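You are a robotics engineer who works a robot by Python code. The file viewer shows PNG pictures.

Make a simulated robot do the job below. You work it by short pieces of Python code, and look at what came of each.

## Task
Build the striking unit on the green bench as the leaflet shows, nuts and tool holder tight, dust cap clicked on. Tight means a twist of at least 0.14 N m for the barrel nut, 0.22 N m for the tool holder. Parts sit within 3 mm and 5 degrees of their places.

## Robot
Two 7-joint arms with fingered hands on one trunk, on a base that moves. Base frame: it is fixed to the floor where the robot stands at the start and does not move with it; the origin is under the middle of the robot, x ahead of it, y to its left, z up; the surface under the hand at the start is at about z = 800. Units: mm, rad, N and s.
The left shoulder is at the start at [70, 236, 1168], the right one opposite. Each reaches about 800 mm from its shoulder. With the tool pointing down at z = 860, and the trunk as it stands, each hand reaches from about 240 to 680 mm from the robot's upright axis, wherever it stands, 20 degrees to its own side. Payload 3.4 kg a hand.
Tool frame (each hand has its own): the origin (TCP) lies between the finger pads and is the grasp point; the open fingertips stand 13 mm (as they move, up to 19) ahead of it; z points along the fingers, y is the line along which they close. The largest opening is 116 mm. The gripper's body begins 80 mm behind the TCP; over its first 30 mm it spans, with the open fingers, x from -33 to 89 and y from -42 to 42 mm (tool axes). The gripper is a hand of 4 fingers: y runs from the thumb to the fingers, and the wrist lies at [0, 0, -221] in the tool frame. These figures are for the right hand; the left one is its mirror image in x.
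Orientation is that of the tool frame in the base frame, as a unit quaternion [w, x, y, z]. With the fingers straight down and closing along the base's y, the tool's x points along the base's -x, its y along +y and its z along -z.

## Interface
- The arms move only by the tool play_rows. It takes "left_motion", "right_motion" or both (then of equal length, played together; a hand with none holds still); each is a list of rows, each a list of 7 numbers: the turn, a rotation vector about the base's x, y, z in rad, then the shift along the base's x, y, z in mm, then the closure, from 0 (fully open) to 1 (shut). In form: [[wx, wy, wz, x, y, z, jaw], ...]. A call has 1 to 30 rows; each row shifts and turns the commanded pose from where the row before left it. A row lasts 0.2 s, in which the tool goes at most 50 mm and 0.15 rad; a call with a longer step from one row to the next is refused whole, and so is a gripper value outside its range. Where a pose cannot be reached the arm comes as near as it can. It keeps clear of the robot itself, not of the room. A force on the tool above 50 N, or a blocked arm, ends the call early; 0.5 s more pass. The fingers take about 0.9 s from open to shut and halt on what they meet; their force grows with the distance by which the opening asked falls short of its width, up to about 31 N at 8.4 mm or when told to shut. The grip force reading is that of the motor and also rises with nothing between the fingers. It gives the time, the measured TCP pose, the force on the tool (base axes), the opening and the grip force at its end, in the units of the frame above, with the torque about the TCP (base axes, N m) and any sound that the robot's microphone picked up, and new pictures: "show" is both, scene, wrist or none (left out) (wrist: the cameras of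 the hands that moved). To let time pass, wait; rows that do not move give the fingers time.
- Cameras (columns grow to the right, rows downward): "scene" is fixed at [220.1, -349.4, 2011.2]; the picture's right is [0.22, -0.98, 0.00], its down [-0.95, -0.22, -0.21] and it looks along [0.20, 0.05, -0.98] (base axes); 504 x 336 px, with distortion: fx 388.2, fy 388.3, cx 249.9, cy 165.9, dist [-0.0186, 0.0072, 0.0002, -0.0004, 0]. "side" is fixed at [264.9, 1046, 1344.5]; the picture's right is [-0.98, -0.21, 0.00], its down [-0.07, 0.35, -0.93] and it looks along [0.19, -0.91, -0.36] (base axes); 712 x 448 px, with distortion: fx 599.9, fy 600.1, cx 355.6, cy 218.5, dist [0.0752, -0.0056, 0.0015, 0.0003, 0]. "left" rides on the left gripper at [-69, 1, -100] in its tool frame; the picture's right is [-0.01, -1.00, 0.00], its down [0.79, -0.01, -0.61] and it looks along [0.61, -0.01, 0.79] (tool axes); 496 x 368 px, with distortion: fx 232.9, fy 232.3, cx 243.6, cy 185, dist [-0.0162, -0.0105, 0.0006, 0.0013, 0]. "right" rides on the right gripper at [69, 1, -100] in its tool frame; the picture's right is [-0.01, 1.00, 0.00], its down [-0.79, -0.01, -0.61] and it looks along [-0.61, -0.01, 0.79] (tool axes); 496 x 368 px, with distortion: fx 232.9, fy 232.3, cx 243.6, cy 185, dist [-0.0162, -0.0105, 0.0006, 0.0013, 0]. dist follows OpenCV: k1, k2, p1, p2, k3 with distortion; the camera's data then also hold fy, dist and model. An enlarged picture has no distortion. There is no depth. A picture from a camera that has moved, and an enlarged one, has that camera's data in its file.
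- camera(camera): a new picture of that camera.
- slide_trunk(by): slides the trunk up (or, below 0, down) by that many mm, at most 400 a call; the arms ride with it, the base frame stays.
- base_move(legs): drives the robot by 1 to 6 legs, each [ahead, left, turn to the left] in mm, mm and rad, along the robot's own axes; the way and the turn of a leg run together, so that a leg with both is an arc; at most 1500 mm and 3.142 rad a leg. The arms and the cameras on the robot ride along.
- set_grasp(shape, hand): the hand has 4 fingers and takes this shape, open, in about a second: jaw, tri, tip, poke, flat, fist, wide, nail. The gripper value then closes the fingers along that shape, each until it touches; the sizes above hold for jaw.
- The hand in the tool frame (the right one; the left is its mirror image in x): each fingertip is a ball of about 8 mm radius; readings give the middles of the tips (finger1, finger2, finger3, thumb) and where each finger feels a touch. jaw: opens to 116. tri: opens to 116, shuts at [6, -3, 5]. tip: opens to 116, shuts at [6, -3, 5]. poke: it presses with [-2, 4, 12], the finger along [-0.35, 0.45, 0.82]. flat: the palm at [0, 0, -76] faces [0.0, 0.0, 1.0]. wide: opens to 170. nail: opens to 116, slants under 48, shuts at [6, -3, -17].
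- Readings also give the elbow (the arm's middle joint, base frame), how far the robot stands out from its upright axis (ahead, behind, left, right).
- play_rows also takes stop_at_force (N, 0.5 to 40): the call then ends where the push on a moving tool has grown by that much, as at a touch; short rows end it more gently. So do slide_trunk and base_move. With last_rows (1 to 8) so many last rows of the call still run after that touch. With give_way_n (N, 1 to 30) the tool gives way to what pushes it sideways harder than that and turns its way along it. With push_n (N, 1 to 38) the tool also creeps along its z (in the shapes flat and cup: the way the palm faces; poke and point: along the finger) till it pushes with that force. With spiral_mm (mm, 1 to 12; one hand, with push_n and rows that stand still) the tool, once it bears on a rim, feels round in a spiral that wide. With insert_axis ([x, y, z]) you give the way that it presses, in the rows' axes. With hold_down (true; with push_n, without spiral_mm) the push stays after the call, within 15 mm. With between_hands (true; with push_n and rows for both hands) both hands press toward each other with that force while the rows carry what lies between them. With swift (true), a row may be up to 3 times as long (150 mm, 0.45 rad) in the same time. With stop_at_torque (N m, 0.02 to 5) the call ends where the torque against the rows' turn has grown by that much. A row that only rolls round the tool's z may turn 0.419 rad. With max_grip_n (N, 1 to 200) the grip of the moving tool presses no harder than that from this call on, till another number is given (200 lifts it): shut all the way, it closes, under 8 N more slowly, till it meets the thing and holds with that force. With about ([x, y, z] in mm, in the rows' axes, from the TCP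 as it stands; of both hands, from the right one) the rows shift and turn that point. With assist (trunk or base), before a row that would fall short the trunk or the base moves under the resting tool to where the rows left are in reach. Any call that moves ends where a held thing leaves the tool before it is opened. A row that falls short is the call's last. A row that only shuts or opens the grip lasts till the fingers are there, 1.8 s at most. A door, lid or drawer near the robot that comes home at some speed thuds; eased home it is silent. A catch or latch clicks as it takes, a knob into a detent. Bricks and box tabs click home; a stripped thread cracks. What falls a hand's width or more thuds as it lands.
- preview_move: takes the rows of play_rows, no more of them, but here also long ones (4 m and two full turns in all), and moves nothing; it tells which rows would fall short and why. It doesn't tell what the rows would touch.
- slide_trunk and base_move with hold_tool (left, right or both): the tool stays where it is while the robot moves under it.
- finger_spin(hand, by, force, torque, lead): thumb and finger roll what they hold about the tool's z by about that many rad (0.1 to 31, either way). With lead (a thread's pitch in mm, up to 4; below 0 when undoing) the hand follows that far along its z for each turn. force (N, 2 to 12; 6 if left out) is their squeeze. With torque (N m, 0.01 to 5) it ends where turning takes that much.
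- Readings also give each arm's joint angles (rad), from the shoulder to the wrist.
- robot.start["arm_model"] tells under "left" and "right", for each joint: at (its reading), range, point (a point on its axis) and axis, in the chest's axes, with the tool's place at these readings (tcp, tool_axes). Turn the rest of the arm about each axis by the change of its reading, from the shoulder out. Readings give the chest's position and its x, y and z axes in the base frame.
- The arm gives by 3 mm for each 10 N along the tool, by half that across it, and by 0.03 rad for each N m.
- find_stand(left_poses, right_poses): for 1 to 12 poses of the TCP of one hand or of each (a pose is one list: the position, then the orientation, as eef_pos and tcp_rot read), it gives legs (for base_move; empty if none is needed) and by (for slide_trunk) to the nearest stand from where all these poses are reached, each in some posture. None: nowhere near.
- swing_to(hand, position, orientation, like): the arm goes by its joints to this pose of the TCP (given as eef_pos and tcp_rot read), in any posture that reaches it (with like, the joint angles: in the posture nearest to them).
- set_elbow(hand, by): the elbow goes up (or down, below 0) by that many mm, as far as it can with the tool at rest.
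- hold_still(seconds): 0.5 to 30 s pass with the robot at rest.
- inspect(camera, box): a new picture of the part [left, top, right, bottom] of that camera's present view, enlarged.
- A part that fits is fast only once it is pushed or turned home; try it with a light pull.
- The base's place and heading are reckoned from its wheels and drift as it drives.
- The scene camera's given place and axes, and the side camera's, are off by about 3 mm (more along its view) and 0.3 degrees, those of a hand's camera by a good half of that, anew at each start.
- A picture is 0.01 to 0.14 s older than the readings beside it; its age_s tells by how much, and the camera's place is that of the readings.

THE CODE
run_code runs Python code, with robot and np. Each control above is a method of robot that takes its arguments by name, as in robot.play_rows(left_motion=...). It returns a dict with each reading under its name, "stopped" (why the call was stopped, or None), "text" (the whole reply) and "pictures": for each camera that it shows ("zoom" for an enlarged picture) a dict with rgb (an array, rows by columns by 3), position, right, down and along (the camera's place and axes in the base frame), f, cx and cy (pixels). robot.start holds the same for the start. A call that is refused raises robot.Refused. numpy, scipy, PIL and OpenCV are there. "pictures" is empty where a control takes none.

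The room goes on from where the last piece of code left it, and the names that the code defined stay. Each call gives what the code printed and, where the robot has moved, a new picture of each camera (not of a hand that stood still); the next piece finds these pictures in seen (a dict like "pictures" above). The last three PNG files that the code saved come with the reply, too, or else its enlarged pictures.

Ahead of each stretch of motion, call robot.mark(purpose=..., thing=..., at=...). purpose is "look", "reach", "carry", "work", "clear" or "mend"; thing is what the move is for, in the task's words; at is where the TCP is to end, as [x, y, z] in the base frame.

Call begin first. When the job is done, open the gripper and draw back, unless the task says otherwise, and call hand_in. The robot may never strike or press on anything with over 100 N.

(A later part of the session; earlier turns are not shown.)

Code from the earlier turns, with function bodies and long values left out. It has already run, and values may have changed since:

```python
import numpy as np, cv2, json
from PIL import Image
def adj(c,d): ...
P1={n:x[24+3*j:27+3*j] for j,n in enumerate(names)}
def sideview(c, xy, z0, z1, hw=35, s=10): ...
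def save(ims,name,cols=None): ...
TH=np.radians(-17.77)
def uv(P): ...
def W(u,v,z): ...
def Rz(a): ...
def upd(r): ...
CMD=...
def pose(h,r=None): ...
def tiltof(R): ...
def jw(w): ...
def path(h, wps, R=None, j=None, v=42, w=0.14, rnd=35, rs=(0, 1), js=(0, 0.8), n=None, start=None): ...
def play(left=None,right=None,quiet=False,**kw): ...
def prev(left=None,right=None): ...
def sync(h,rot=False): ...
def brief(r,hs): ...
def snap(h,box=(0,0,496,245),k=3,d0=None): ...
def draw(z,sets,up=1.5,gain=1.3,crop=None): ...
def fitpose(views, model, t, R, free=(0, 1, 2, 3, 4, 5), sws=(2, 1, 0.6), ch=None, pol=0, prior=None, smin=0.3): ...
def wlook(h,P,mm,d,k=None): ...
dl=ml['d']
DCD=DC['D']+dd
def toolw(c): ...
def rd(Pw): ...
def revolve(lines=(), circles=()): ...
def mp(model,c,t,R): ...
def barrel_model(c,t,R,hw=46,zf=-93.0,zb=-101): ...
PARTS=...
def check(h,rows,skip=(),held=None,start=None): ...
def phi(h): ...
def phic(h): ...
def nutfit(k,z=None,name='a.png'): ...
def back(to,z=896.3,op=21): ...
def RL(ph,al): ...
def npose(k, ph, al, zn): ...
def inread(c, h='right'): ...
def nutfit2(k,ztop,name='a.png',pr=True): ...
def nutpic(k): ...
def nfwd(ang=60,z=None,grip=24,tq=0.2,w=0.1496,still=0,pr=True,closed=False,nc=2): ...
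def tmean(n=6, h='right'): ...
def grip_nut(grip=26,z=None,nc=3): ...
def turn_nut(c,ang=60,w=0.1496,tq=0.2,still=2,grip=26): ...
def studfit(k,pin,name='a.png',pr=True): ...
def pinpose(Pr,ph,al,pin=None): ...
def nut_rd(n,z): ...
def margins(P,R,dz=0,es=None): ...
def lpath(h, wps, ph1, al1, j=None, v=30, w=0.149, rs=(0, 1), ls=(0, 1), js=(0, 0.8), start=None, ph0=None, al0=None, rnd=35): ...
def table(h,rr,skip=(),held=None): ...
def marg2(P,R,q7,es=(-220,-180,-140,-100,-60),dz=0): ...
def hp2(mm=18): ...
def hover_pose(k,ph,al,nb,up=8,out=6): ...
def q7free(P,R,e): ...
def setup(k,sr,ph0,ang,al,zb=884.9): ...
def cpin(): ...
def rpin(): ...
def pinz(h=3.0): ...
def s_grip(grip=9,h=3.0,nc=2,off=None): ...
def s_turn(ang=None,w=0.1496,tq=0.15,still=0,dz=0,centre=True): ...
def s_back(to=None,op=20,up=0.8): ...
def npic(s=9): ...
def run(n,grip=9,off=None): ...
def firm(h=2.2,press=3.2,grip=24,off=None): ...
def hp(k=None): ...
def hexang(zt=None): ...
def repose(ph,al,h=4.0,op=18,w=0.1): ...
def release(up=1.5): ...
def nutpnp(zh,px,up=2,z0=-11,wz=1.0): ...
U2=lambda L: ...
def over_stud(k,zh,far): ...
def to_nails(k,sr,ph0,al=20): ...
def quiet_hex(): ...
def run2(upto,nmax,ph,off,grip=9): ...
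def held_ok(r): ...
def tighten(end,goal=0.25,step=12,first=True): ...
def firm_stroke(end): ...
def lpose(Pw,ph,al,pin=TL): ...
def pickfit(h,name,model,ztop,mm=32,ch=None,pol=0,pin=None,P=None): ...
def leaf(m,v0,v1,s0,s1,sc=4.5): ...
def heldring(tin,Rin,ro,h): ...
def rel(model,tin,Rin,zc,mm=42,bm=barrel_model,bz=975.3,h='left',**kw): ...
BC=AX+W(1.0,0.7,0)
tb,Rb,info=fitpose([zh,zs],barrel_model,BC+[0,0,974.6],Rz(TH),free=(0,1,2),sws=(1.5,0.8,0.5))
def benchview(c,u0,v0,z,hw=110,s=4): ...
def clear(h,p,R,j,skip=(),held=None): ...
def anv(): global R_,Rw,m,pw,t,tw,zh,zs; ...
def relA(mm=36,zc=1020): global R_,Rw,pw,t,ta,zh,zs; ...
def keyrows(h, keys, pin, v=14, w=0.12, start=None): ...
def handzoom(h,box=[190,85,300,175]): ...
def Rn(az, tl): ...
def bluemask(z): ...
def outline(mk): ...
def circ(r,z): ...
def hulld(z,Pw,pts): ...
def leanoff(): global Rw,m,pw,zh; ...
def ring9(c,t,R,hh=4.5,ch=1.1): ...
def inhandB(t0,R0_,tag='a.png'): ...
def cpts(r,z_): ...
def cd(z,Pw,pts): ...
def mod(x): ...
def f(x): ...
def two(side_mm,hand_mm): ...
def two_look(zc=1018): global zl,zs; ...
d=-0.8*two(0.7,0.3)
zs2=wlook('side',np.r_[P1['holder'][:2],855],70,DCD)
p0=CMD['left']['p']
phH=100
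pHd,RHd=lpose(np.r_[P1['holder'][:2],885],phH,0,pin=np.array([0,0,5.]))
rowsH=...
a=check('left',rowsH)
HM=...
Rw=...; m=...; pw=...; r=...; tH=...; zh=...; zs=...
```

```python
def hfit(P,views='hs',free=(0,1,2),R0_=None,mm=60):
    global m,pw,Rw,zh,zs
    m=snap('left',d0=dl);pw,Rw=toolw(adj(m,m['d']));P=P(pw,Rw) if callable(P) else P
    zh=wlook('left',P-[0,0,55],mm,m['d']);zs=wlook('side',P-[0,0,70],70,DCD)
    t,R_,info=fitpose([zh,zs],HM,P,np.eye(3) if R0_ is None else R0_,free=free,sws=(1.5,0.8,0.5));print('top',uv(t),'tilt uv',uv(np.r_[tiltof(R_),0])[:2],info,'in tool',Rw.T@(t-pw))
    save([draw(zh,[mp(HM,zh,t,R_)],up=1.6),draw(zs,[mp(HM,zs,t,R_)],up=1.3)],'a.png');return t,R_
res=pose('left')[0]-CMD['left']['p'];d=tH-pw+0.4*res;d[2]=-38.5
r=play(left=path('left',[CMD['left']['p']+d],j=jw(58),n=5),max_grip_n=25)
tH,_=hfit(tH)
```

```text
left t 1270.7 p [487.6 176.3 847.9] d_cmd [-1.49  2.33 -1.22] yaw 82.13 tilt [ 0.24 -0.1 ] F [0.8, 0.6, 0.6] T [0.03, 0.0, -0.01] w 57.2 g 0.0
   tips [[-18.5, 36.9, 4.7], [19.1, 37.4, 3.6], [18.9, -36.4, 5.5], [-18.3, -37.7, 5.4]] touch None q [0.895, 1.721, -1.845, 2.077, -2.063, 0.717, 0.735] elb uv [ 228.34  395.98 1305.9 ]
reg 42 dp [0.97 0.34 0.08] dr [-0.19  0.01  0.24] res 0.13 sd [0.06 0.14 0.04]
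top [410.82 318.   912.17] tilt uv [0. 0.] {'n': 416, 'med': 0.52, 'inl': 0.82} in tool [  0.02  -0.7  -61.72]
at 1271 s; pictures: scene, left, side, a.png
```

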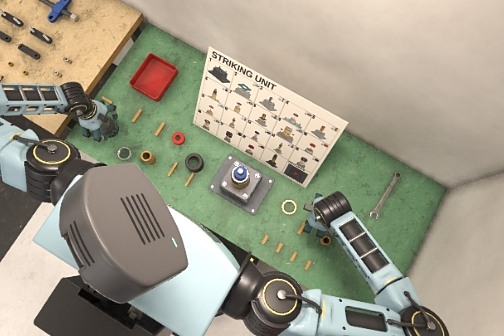

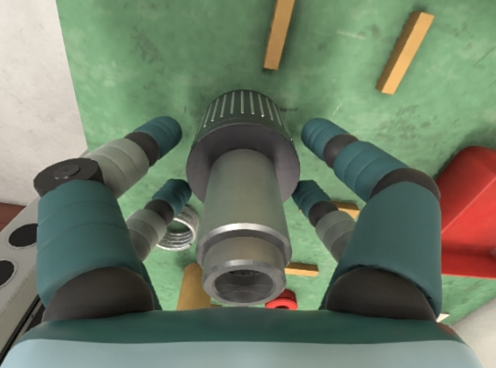

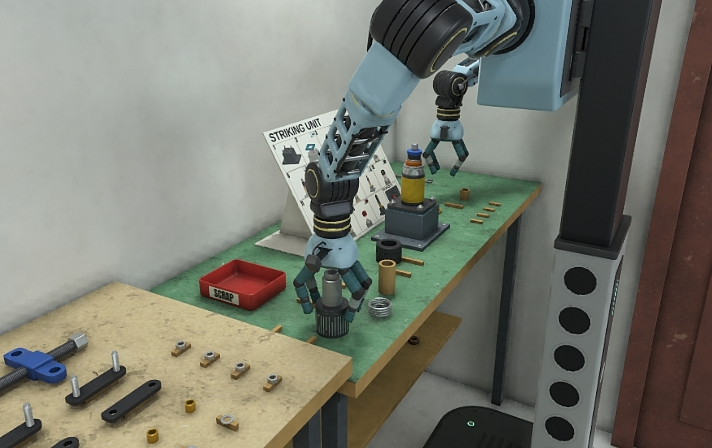

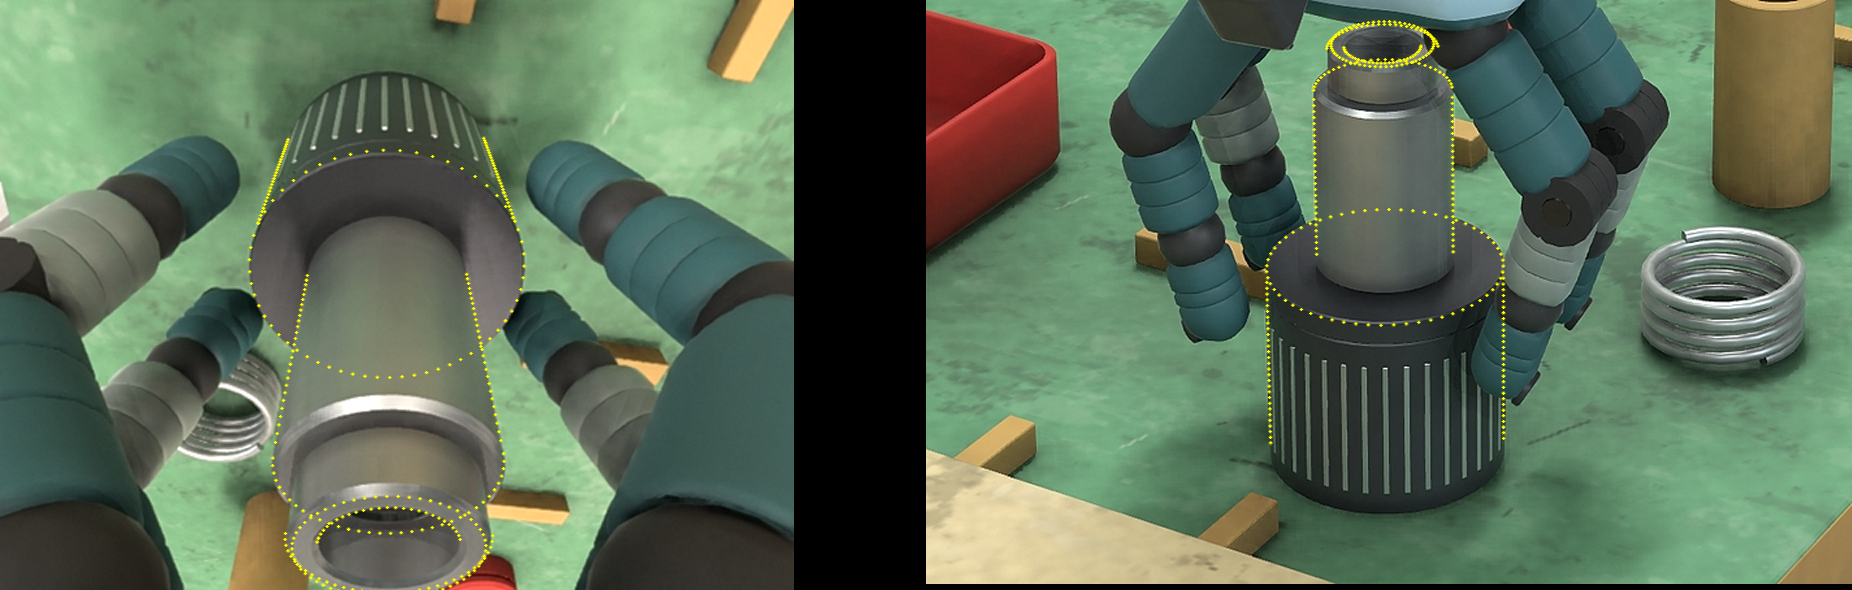

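```python
d=Rw@[0,-0.6,2.2]
r=play(left=[[0,0,0,*(d/2),jw(54)],[0,0,0,*(d/2),jw(49)],[0,0,0,0,0,0,1.0],[0,0,0,0,0,0,1.0],[0,0,0,0,0,0,1.0]],max_grip_n=28)
if r['left_grasp_force']<20: r=play(left=[[0,0,0,0,0,0,1.0]]*3,max_grip_n=28)
if r['left_grasp_force']>20:
    PARTS.pop('holder');PARTS.pop('holderb')
    robot.mark(purpose='carry',thing='tool holder',at=[float(a) for a in rd(BC+[0,0,1015])])
    r=play(left=[[0,0,0,0,0,z,1.0] for z in(2,5,8,5)],max_grip_n=28)
    tH,RH=hfit(lambda pw,Rw:pw+Rw@[0,0,-63.5],free=(0,1,2,3,4))
```

```text
left_mean force: [0.35, -1.58, 0.23]
right_mean force: [-0.3, -0.07, 0.08]
left t 1272.1 p [486.5 175.5 845.8] d_cmd [-3.2   1.62 -1.13] yaw 82.13 tilt [ 0.15 -0.17] F [0.4, -1.1, 0.7] T [-0.06, 0.13, 0.05] w 40.0 g 28.5
   tips [[-20.0, 26.9, 4.0], [18.7, 26.7, 3.5], [19.5, -27.1, 3.9], [-19.5, -26.4, 3.6]] touch [[-16.3, 23.4, 3.5], [16.2, 24.4, 4.5], [15.4, -23.4, 4.2], [-15.9, -22.0, 2.7]] q [0.894, 1.714, -1.847, 2.068, -2.058, 0.714, 0.735] elb uv [ 233.92  396.93 1305.3 ]
left t 1274.2 p [488.1 176.6 864.6] d_cmd [-1.6   2.72 -2.33] yaw 82.05 tilt [ 0.24 -0.1 ] F [0.6, -0.1, -5.2] T [0.02, 0.04, 0.0] w 40.1 g 28.1
   tips [[-20.0, 26.9, 4.0], [18.7, 26.7, 3.5], [19.5, -27.1, 3.9], [-19.5, -26.4, 3.6]] touch [[-16.6, 22.9, 3.7], [15.5, 24.7, 4.5], [15.7, -22.9, 4.0], [-15.6, -22.0, 2.7]] q [0.904, 1.775, -1.808, 2.126, -2.03, 0.757, 0.703] elb uv [ 224.02  396.7  1313.7 ]
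reg 51 dp [ 0.41 -0.14 -0.39] dr [-0.11 -0.02  0.25] res 0.14 sd [0.07 0.15 0.05]
top [410.58 318.25 931.64] tilt uv [-0.45 -0.08] {'n': 381, 'med': 0.42, 'inl': 0.83} in tool [ -0.05   0.56 -63.83]
at 1274 s; pictures: scene, left, side, a.png
```

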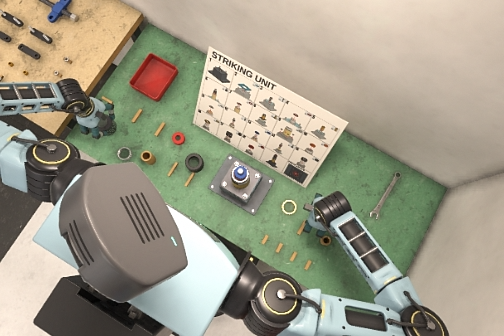

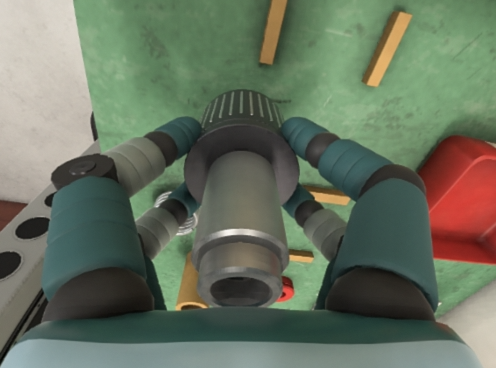

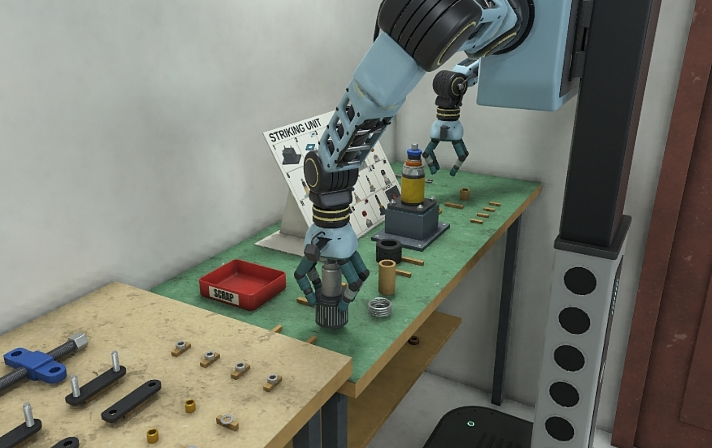

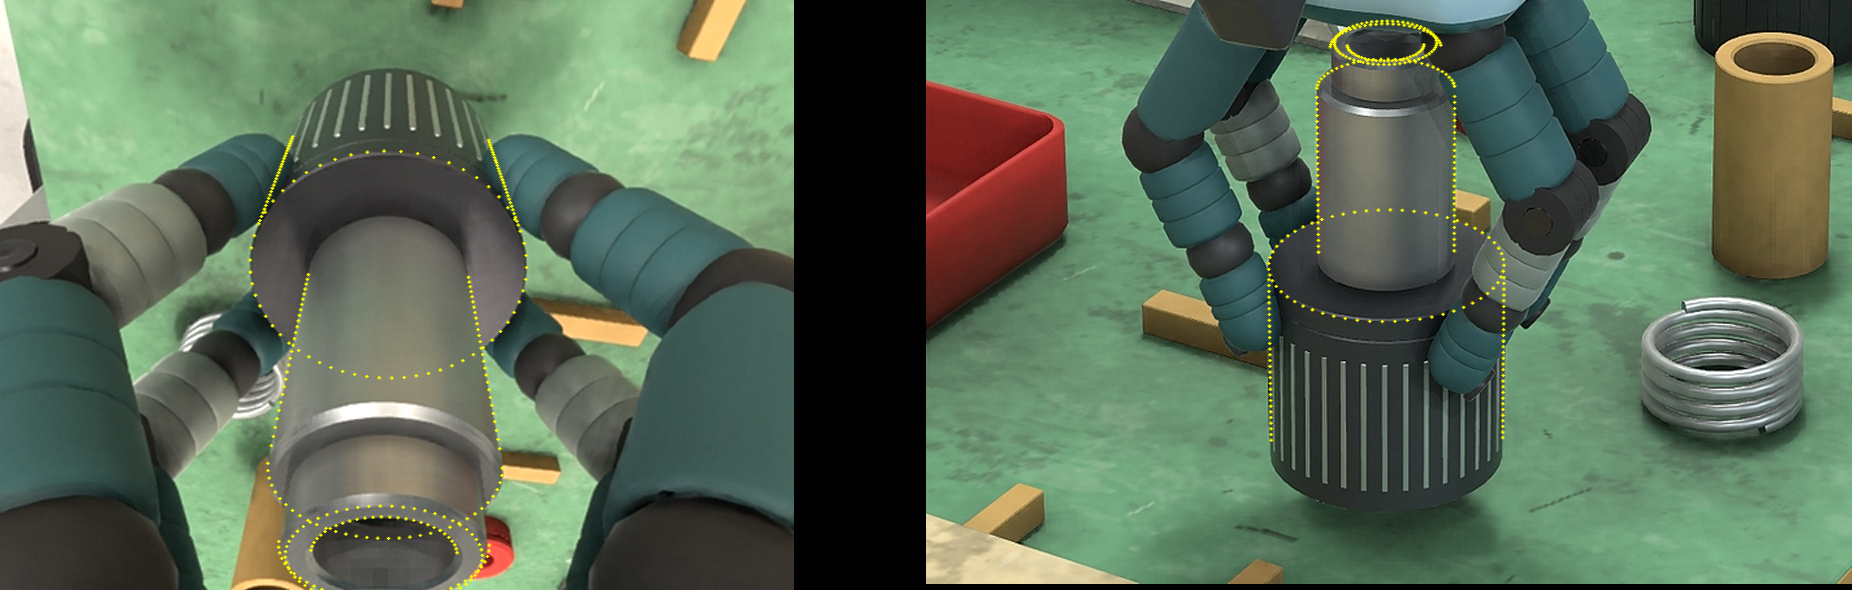

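```python
tinH=Rw.T@(tH-pw);RinH=Rw.T@RH
HH=np.vstack([heldring(np.array([0,0,-5.]),np.diag([1,-1,-1.]),28.3,51.3)])
p1=rd(BC+[0,0,1023+10+46.2]);p0=CMD['left']['p']
rows=lpath('left',[p0+W(60,-15,60),W(540,130,1050),p1+W(22,80,10),p1],135,0,v=34,rs=(0.15,0.95),rnd=70)
a=check('left',rows,held=HH)
BM2=lambda c,t,R:revolve([(27,-88,-26),(24.25,-16,-4)],[])(c,t,R)
if a[0]>5 and a[1]>255 and prev(left=rows):
    r=play(left=rows,max_grip_n=28)
    if not r['stopped']:
        tH,RH=hfit(lambda pw,Rw:pw+Rw@tinH,free=(0,1,2,3,4),R0_=pose('left')[1]@RinH);print('bottom-BC',uv(tH+RH@[0,0,-110]-BC))
```

```text
left 19 rows; nearest [('tower', (11.6, 18)), ('bench', (25.9, 1)), ('strips', (40.3, 2)), ('spring', (56.0, 1))] wrist dist 283 351
preview: ['every row is in reach']
left t 1279.6 p [ 406.3 -281.8 1076.7] d_cmd [-0.55  1.45 -0.17] yaw 117.33 tilt [0.43 0.27] F [-0.8, 0.5, -6.6] T [-0.02, 0.0, 0.01] w 40.1 g 28.6
   tips [[-18.9, 25.5, 3.6], [18.7, 26.7, 3.5], [19.5, -27.1, 3.9], [-19.5, -26.4, 3.6]] touch [[-16.3, 21.6, 3.5], [15.6, 24.1, 4.3], [17.8, -23.9, 3.7], [-16.6, -23.8, 2.6]] q [1.415, 0.22, -1.477, 2.073, -1.681, 1.703, 2.623] elb uv [ 519.32  153.52 1264.1 ]
reg 175 dp [ 1.44  1.05 -0.57] dr [-0.   -0.1   0.26] res 0.07 sd [0.04 0.03 0.02]
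top [ 473.09 -142.06 1141.57] tilt uv [-0.07 -0.21] {'n': 354, 'med': 0.42, 'inl': 0.82} in tool [  0.4   -0.1  -63.65]
bottom-BC [  -1.12    0.71 1031.57]
at 1280 s; pictures: scene, left, side, a.png
```

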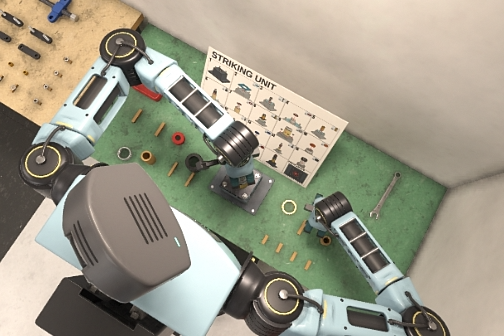

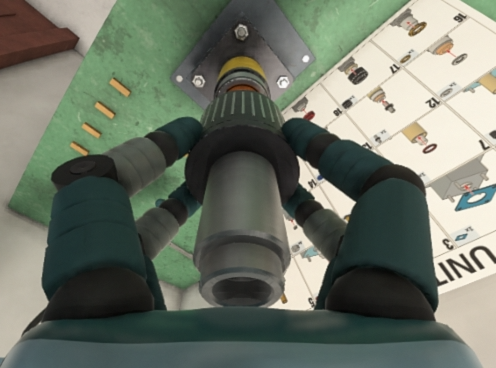

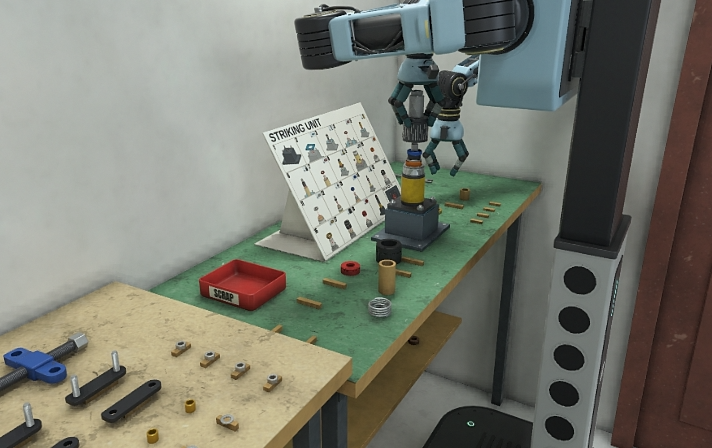

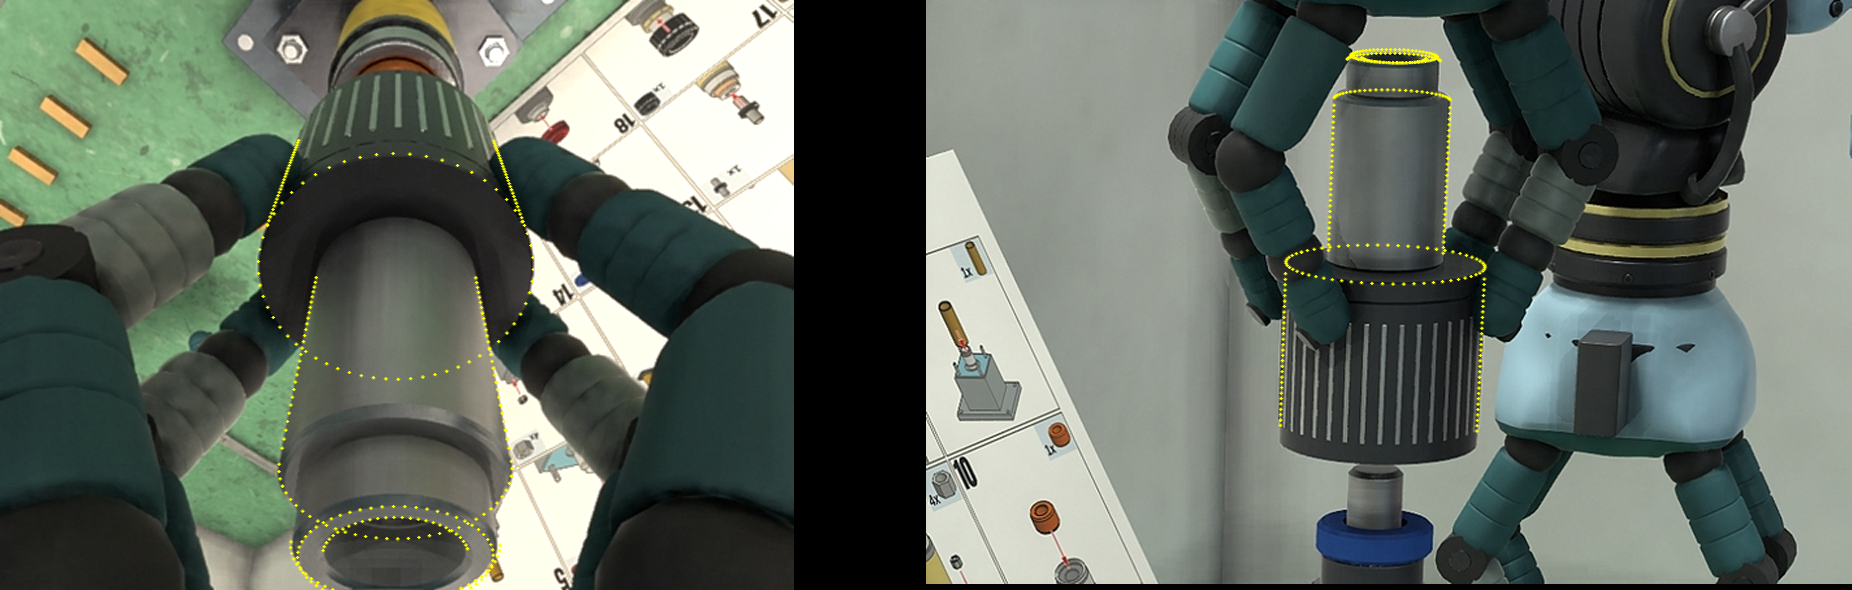

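```python
d=BC-(tH+RH@[0,0,-110]);d[2]=0
rows=[[0,0,0,d[0]/2,d[1]/2,-3,1],[0,0,0,d[0]/2,d[1]/2,-5,1]]+[[0,0,0,0,0,-5,1]]*8+[[0,0,0,0,0,-2,1]]
r=play(left=rows,max_grip_n=28,stop_at_force=4)
if r['stopped']: sync('left')
def hrel():
    global tH,RH,tb
    tH,RH=hfit(lambda pw,Rw:pw+Rw@tinH,free=(0,1,2,3,4),R0_=pose('left')[1]@RinH)
    zh2=wlook('left',BC+[0,0,950],55,m['d']);zs2=wlook('side',BC+[0,0,975],60,DCD)
    bm=lambda c,t,R:tuple(a[barrel_model(c,t,R)[0][:,2]<-20] for a in barrel_model(c,t,R))
    tb,Rb,info=fitpose([zh2,zs2],bm,BC+[0,0,974.6],Rz(TH),free=(0,1),sws=(1.5,0.8,0.5));print('barrel',uv(tb-BC),info,'bottom-barrel',uv(tH+RH@[0,0,-110]-tb))
    save([draw(zh2,[mp(HM,zh2,tH,RH),mp(bm,zh2,tb,Rb)],up=1.6),sideview(zs2,BC[:2],935,1010,hw=40,s=10)],'a.png')
hrel()
```

```text
left t 1282.5 p [ 405.  -282.  1024.4] d_cmd [-2.7   2.26 -2.47] yaw 117.33 tilt [0.34 0.33] F [-0.3, -0.3, -5.9] T [0.01, -0.01, 0.0] w 39.9 g 28.2
   tips [[-18.9, 25.5, 3.6], [18.7, 26.7, 3.5], [19.5, -27.1, 3.9], [-19.3, -25.3, 3.4]] touch [[-15.7, 22.1, 3.7], [16.2, 23.0, 3.6], [16.8, -24.1, 4.0], [-15.7, -22.6, 4.5]] q [1.344, 0.229, -1.587, 2.049, -1.803, 1.621, 2.601] elb uv [ 513.17  154.38 1242.5 ]
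reg 163 dp [ 1.21  0.85 -0.57] dr [-0.07  0.    0.23] res 0.08 sd [0.04 0.02 0.02]
top [ 474.13 -142.08 1091.18] tilt uv [ 0.06 -0.1 ] {'n': 347, 'med': 0.43, 'inl': 0.86} in tool [  0.08  -0.43 -63.61]
barrel [ -0.    -0.08 974.6 ] {'n': 204, 'med': 0.35, 'inl': 0.85} bottom-barrel [-0.33  0.55  6.58]
at 1283 s; pictures: scene, left, side, a.png
```

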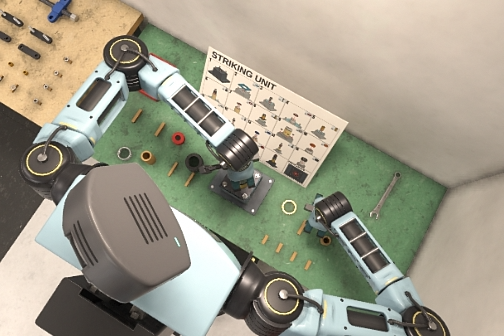

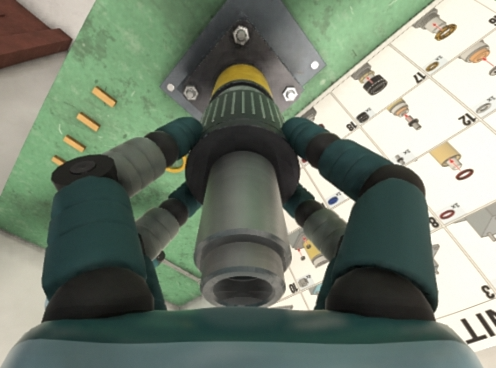

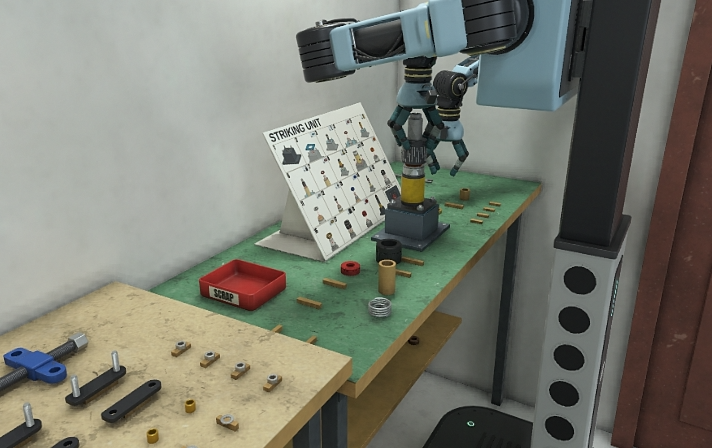

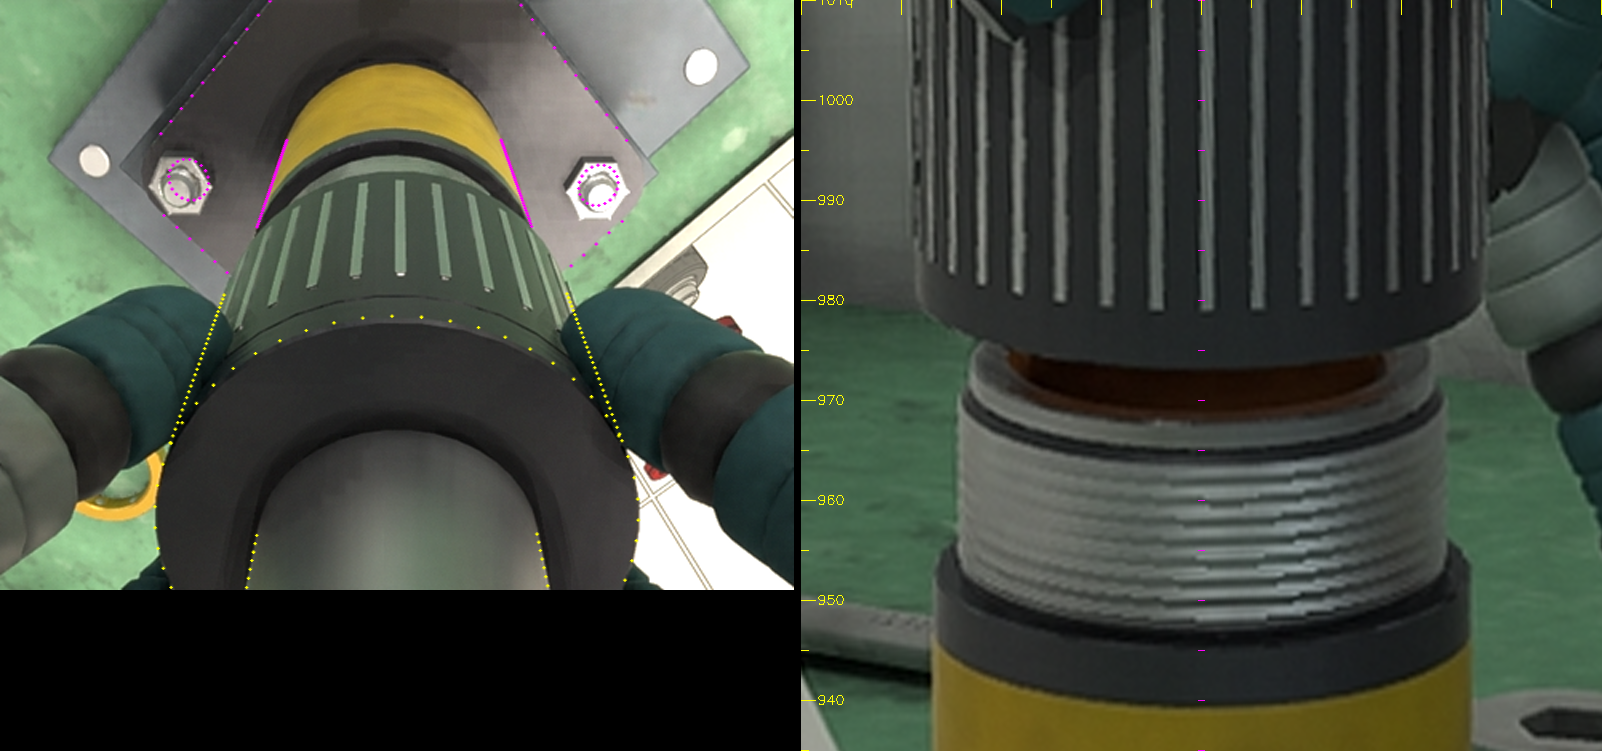

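```python
d=W(0.3,-0.5,0)
rows=[[0,0,0,d[0],d[1],-1.5,1]]+[[0,0,0,0,0,-1.5,1]]*15
r=play(left=rows,max_grip_n=28,stop_at_force=5)
if r['stopped']: sync('left')
hrel();print([l for l in r['text'].split('\n') if 'allow' in l])
```

```text
STOPPED stopped in row 12 (left hand): the force on the tool changed by as much as was asked; the commanded pose now lies on the row's line, as far along as the tool got
stopped in row 12 (left hand): the force on the tool changed by as much as was asked; the commanded pose now lies on the row's line, as far along as the tool got
left t 1285.4 p [ 406.4 -282.5 1012.7] d_cmd [-1.44  2.33  9.83] yaw 117.33 tilt [0.28 0.23] F [-1.7, 1.9, -4.2] T [-0.05, 0.06, 0.02] w 39.9 g 28.3
   tips [[-18.9, 25.5, 3.6], [18.7, 26.7, 3.5], [19.5, -27.1, 3.9], [-19.3, -25.3, 3.4]] touch [[-15.9, 21.9, 4.0], [15.8, 22.7, 3.9], [17.1, -24.2, 4.1], [-15.0, -23.5, 4.2]] q [1.325, 0.229, -1.613, 2.037, -1.833, 1.599, 2.594] elb uv [ 513.92  156.94 1235.7 ]
reg 149 dp [ 2.58  1.13 -1.3 ] dr [-0.13 -0.08  0.22] res 0.08 sd [0.05 0.02 0.02]
top [ 473.77 -141.76 1078.31] tilt uv [-0.21  0.39] {'n': 327, 'med': 0.43, 'inl': 0.87} in tool [ -0.59  -0.64 -63.66]
barrel [ -0.06  -0.02 974.6 ] {'n': 198, 'med': 0.33, 'inl': 0.92} bottom-barrel [-0.11 -0.11 -6.29]
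["left joints allow a turn about the tool's z of: [5.585, -0.524]"]
at 1285 s; pictures: scene, left, side, a.png
```

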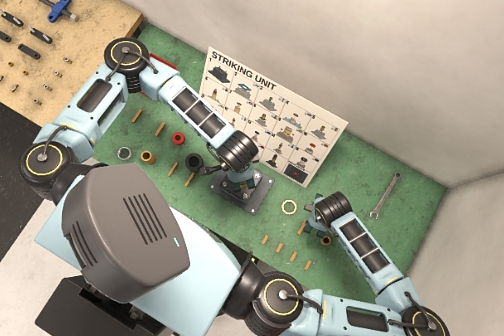

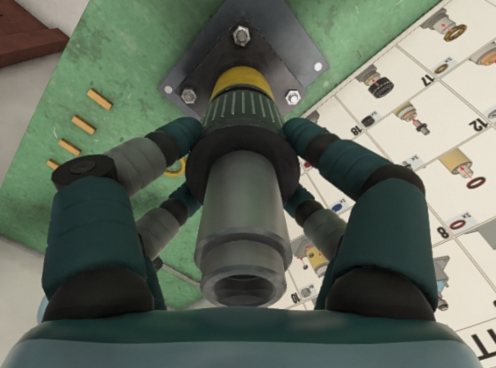

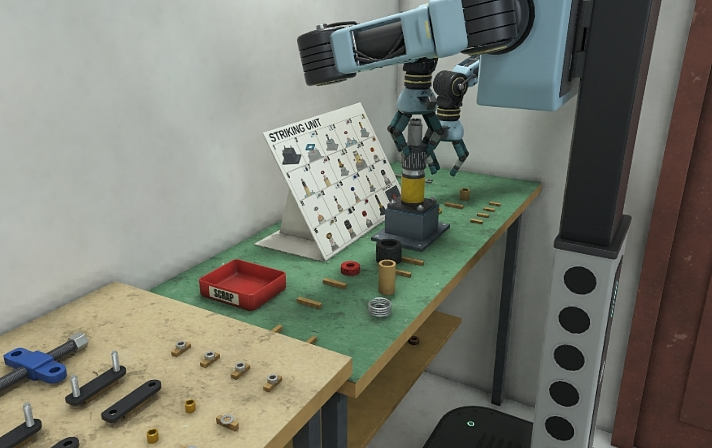

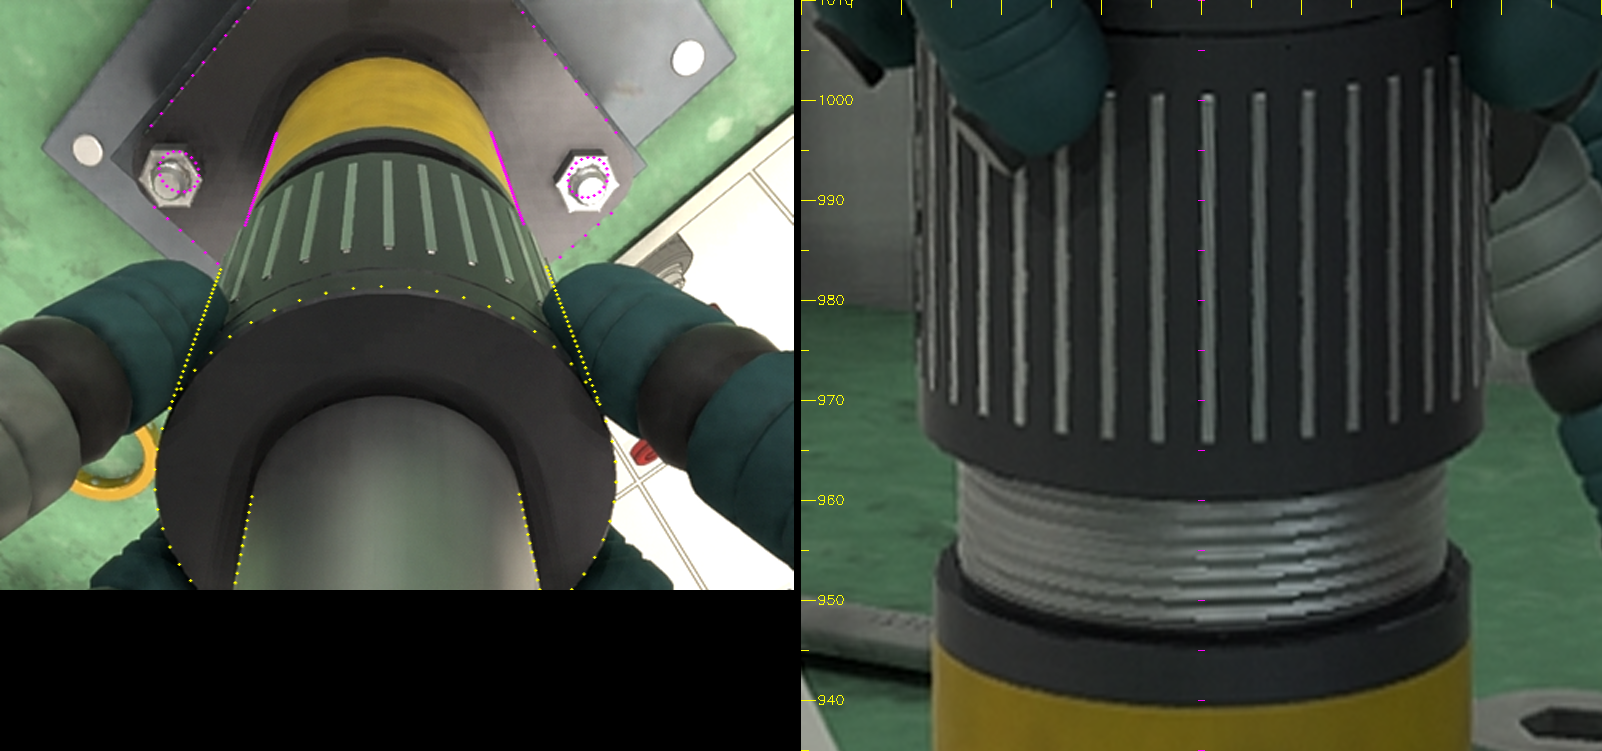

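```python
robot.mark(purpose='work',thing='tool holder',at=[float(a) for a in pose('left')[0]-[0,0,3]])
def roll(ang,dz,j,step=0.4,first=0.0):
    n=int(np.ceil(abs(ang)/step-1e-9));rows=[[0,0,ang/n,0,0,dz/n,j] for _ in range(n)];rows[0][5]+=first;return rows
print(CMD['left']['R'][:,2])
rows=[[0,0,0,0,0,-1.3,1.0]]+roll(-5.2,-1.6,1.0)
check('left',rows,skip=('tower',))
if prev(left=rows):
    r=play(left=rows,max_grip_n=28,stop_at_torque=0.25)
    if r['stopped']: sync('left',rot=True)
    print([l for l in r['text'].split('\n') if 'allow' in l])
    zs2=wlook('side',BC+[0,0,975],60,DCD);save([sideview(zs2,BC[:2],935,1010,hw=40,s=10)],'a.png')
```

```text
[ 0. -0. -1.]
left 14 rows; nearest [('studs', (108.8, 14)), ('base', (116.3, 14)), ('leaflet', (149.4, 12)), ('sleeve', (190.6, 12))] wrist dist 354 355
preview: ['every row is in reach']
left t 1288.9 p [ 405.2 -283.2 1010.9] d_cmd [-1.2 -0.7  1.1] yaw 179.31 tilt [0.12 0.34] F [-1.3, -1.7, 0.9] T [-0.01, -0.02, 0.05] w 39.8 g 28.0
   tips [[-18.9, 25.5, 3.6], [18.7, 26.7, 3.5], [19.5, -27.1, 3.9], [-19.3, -25.3, 3.4]] touch [[-16.2, 21.4, 4.8], [16.5, 22.5, 4.4], [17.1, -24.5, 4.1], [-16.0, -23.3, 3.7]] q [1.583, 0.195, -1.806, 2.033, -1.667, 1.361, -2.571] elb uv [ 523.31  147.97 1298.5 ]
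["left joints allow a turn about the tool's z of: [0.349, -5.585]"]
at 1289 s; pictures: scene, left, side, a.png
```

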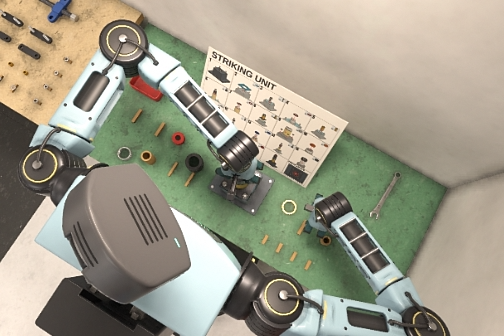

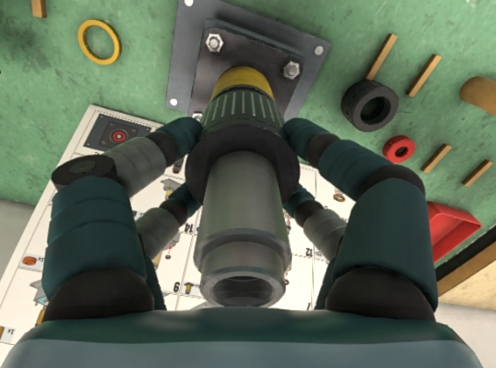

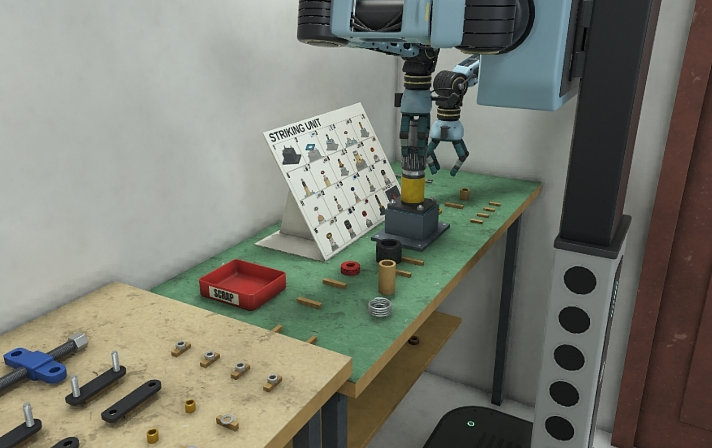

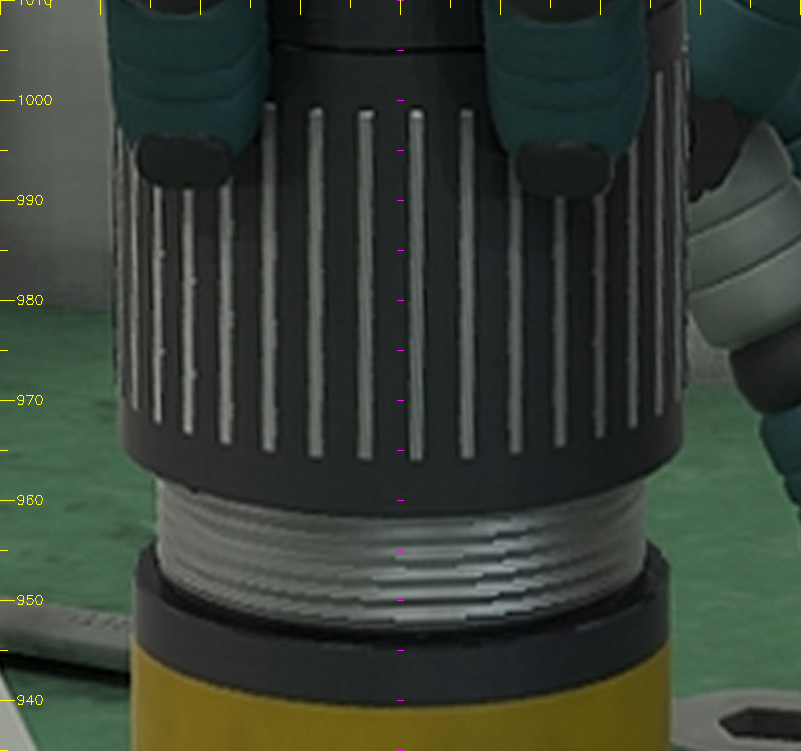

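```python
def holder_z():
    z=wlook('side',BC+[0,0,975],60,DCD);im=sideview(z,BC[:2],935,1010,hw=40,s=10)
    g=cv2.GaussianBlur(im[:,410:470].astype(np.float32).mean((1,2))[:,None],(0,0),2)[:,0];k=np.arange(430,640);i=k[np.argmax(g[k]>g[440:470].min()+22)] if False else None
    prof=im[:,408:470].astype(np.float32).mean((1,2));base=np.median(prof[300:400]);d=np.diff(cv2.GaussianBlur(prof[:,None],(0,0),1.5)[:,0])
    return im
def back(ang=5.3):
    rows=[[0,0,0,0,0,0,jw(58)]]+roll(ang,0,jw(58),step=0.41)+[[0,0,0,0,0,0,1.0]]*2
    r=play(left=rows,max_grip_n=28,quiet=True)
    if r['stopped']: print('STOP',r['stopped']);return r
    if r['left_grasp_force']<22: r=play(left=[[0,0,0,0,0,0,1.0]]*2,max_grip_n=28,quiet=True)
    print('regrip',r['clock'],'g',r['left_grasp_force'],'w',r['left_width'],'F',r['left_wrist_force'],'T',r['left_wrist_torque'],'q7',r['left_joint angles'][6]);return r
def fwd(ang=5.3,lim=0.2,step=0.41):
    y0=phi('left');r=play(left=roll(-ang,-2*ang/6.283,1.0,step=step),max_grip_n=28,stop_at_torque=lim,quiet=True)
    if r['stopped']: print('STOP',r['stopped']);sync('left',rot=True)
    print('turned %.0f'%((y0-phi('left'))%360),r['clock'],'z',r['left_eef_pos'][2],'g',r['left_grasp_force'],'F',r['left_wrist_force'],'T',r['left_wrist_torque'],'q7',r['left_joint angles'][6],[l for l in r['text'].split('\n') if 'heard' in l]);return r
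r=back(5.3)
if not r['stopped'] and r['left_grasp_force']>22: r=fwd(5.3)
save([holder_z()],'a.png')
```

```text
regrip 1295.3 g 28.0 w 39.8 F [2.3, 1.1, 0.3] T [-0.11, 0.06, 0.0] q7 2.676
turned 303 1298.5 z 1006.8 g 27.7 F [-0.9, -2.1, 0.8] T [-0.07, -0.05, 0.04] q7 -2.566 []
at 1298 s; pictures: scene, left, side, a.png
```

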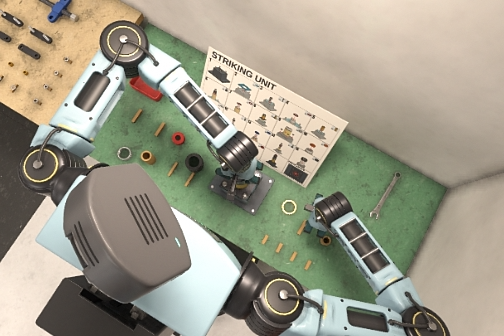

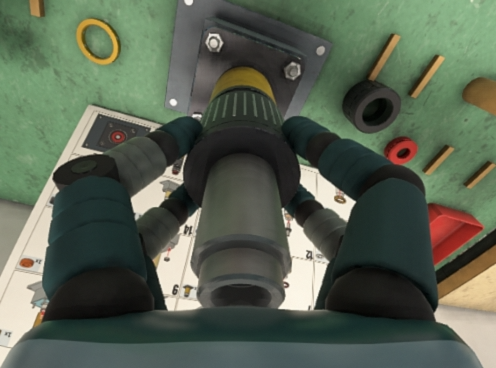

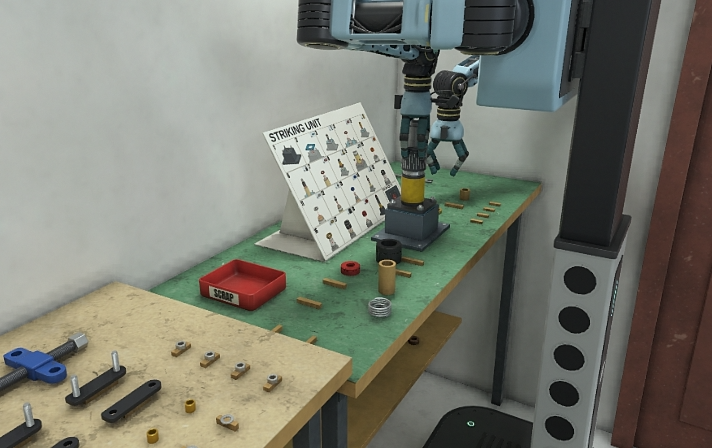

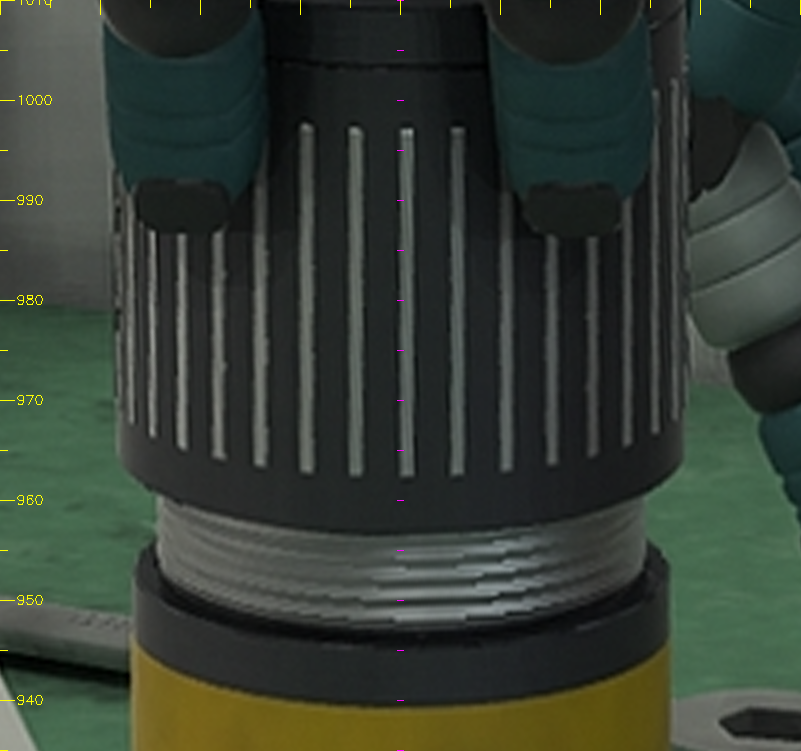

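```python
def back(ang=5.3,dz=0.0):
    rows=[[0,0,0,0,0,0,jw(58)]]+roll(ang,dz,jw(58),step=0.41)+[[0,0,0,0,0,0,1.0]]*2
    r=play(left=rows,max_grip_n=28,quiet=True)
    if r['stopped']: print('STOP',r['stopped']);return r
    if r['left_grasp_force']<22: r=play(left=[[0,0,0,0,0,0,1.0]]*2,max_grip_n=28,quiet=True)
    print('regrip',r['clock'],'z',r['left_eef_pos'][2],'g',r['left_grasp_force'],'w',r['left_width'],'F',r['left_wrist_force'],'T',r['left_wrist_torque'],'q7',r['left_joint angles'][6]);return r
ims=[]
for k in range(2):
    r=back(5.3,dz=2.0 if k==0 else 0.5)
    if r['stopped'] or r['left_grasp_force']<22: break
    r=fwd(5.3);ims.append(holder_z())
    if r['stopped'] or r['left_wrist_torque'][2]>0.13: break
save(ims,'a.png')
```

```text
regrip 1303.9 z 1009.3 g 27.6 w 39.8 F [0.1, 0.6, 0.2] T [-0.05, 0.04, 0.02] q7 2.679
turned 303 1307.2 z 1008.0 g 28.0 F [0.8, -1.4, 0.5] T [-0.09, -0.02, 0.09] q7 -2.564 []
regrip 1312.7 z 1008.8 g 28.4 w 39.9 F [2.0, 1.2, 0.3] T [-0.07, 0.06, -0.03] q7 2.676
STOP stopped in row 10 (left hand): the torque grew by the amount asked; the commanded pose is now the measured one
turned 184 1315.1 z 1007.5 g 28.1 F [4.1, -0.8, 1.3] T [0.0, -0.01, -0.32] q7 -0.485 []
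at 1315 s; pictures: scene, left, side, a.png
```

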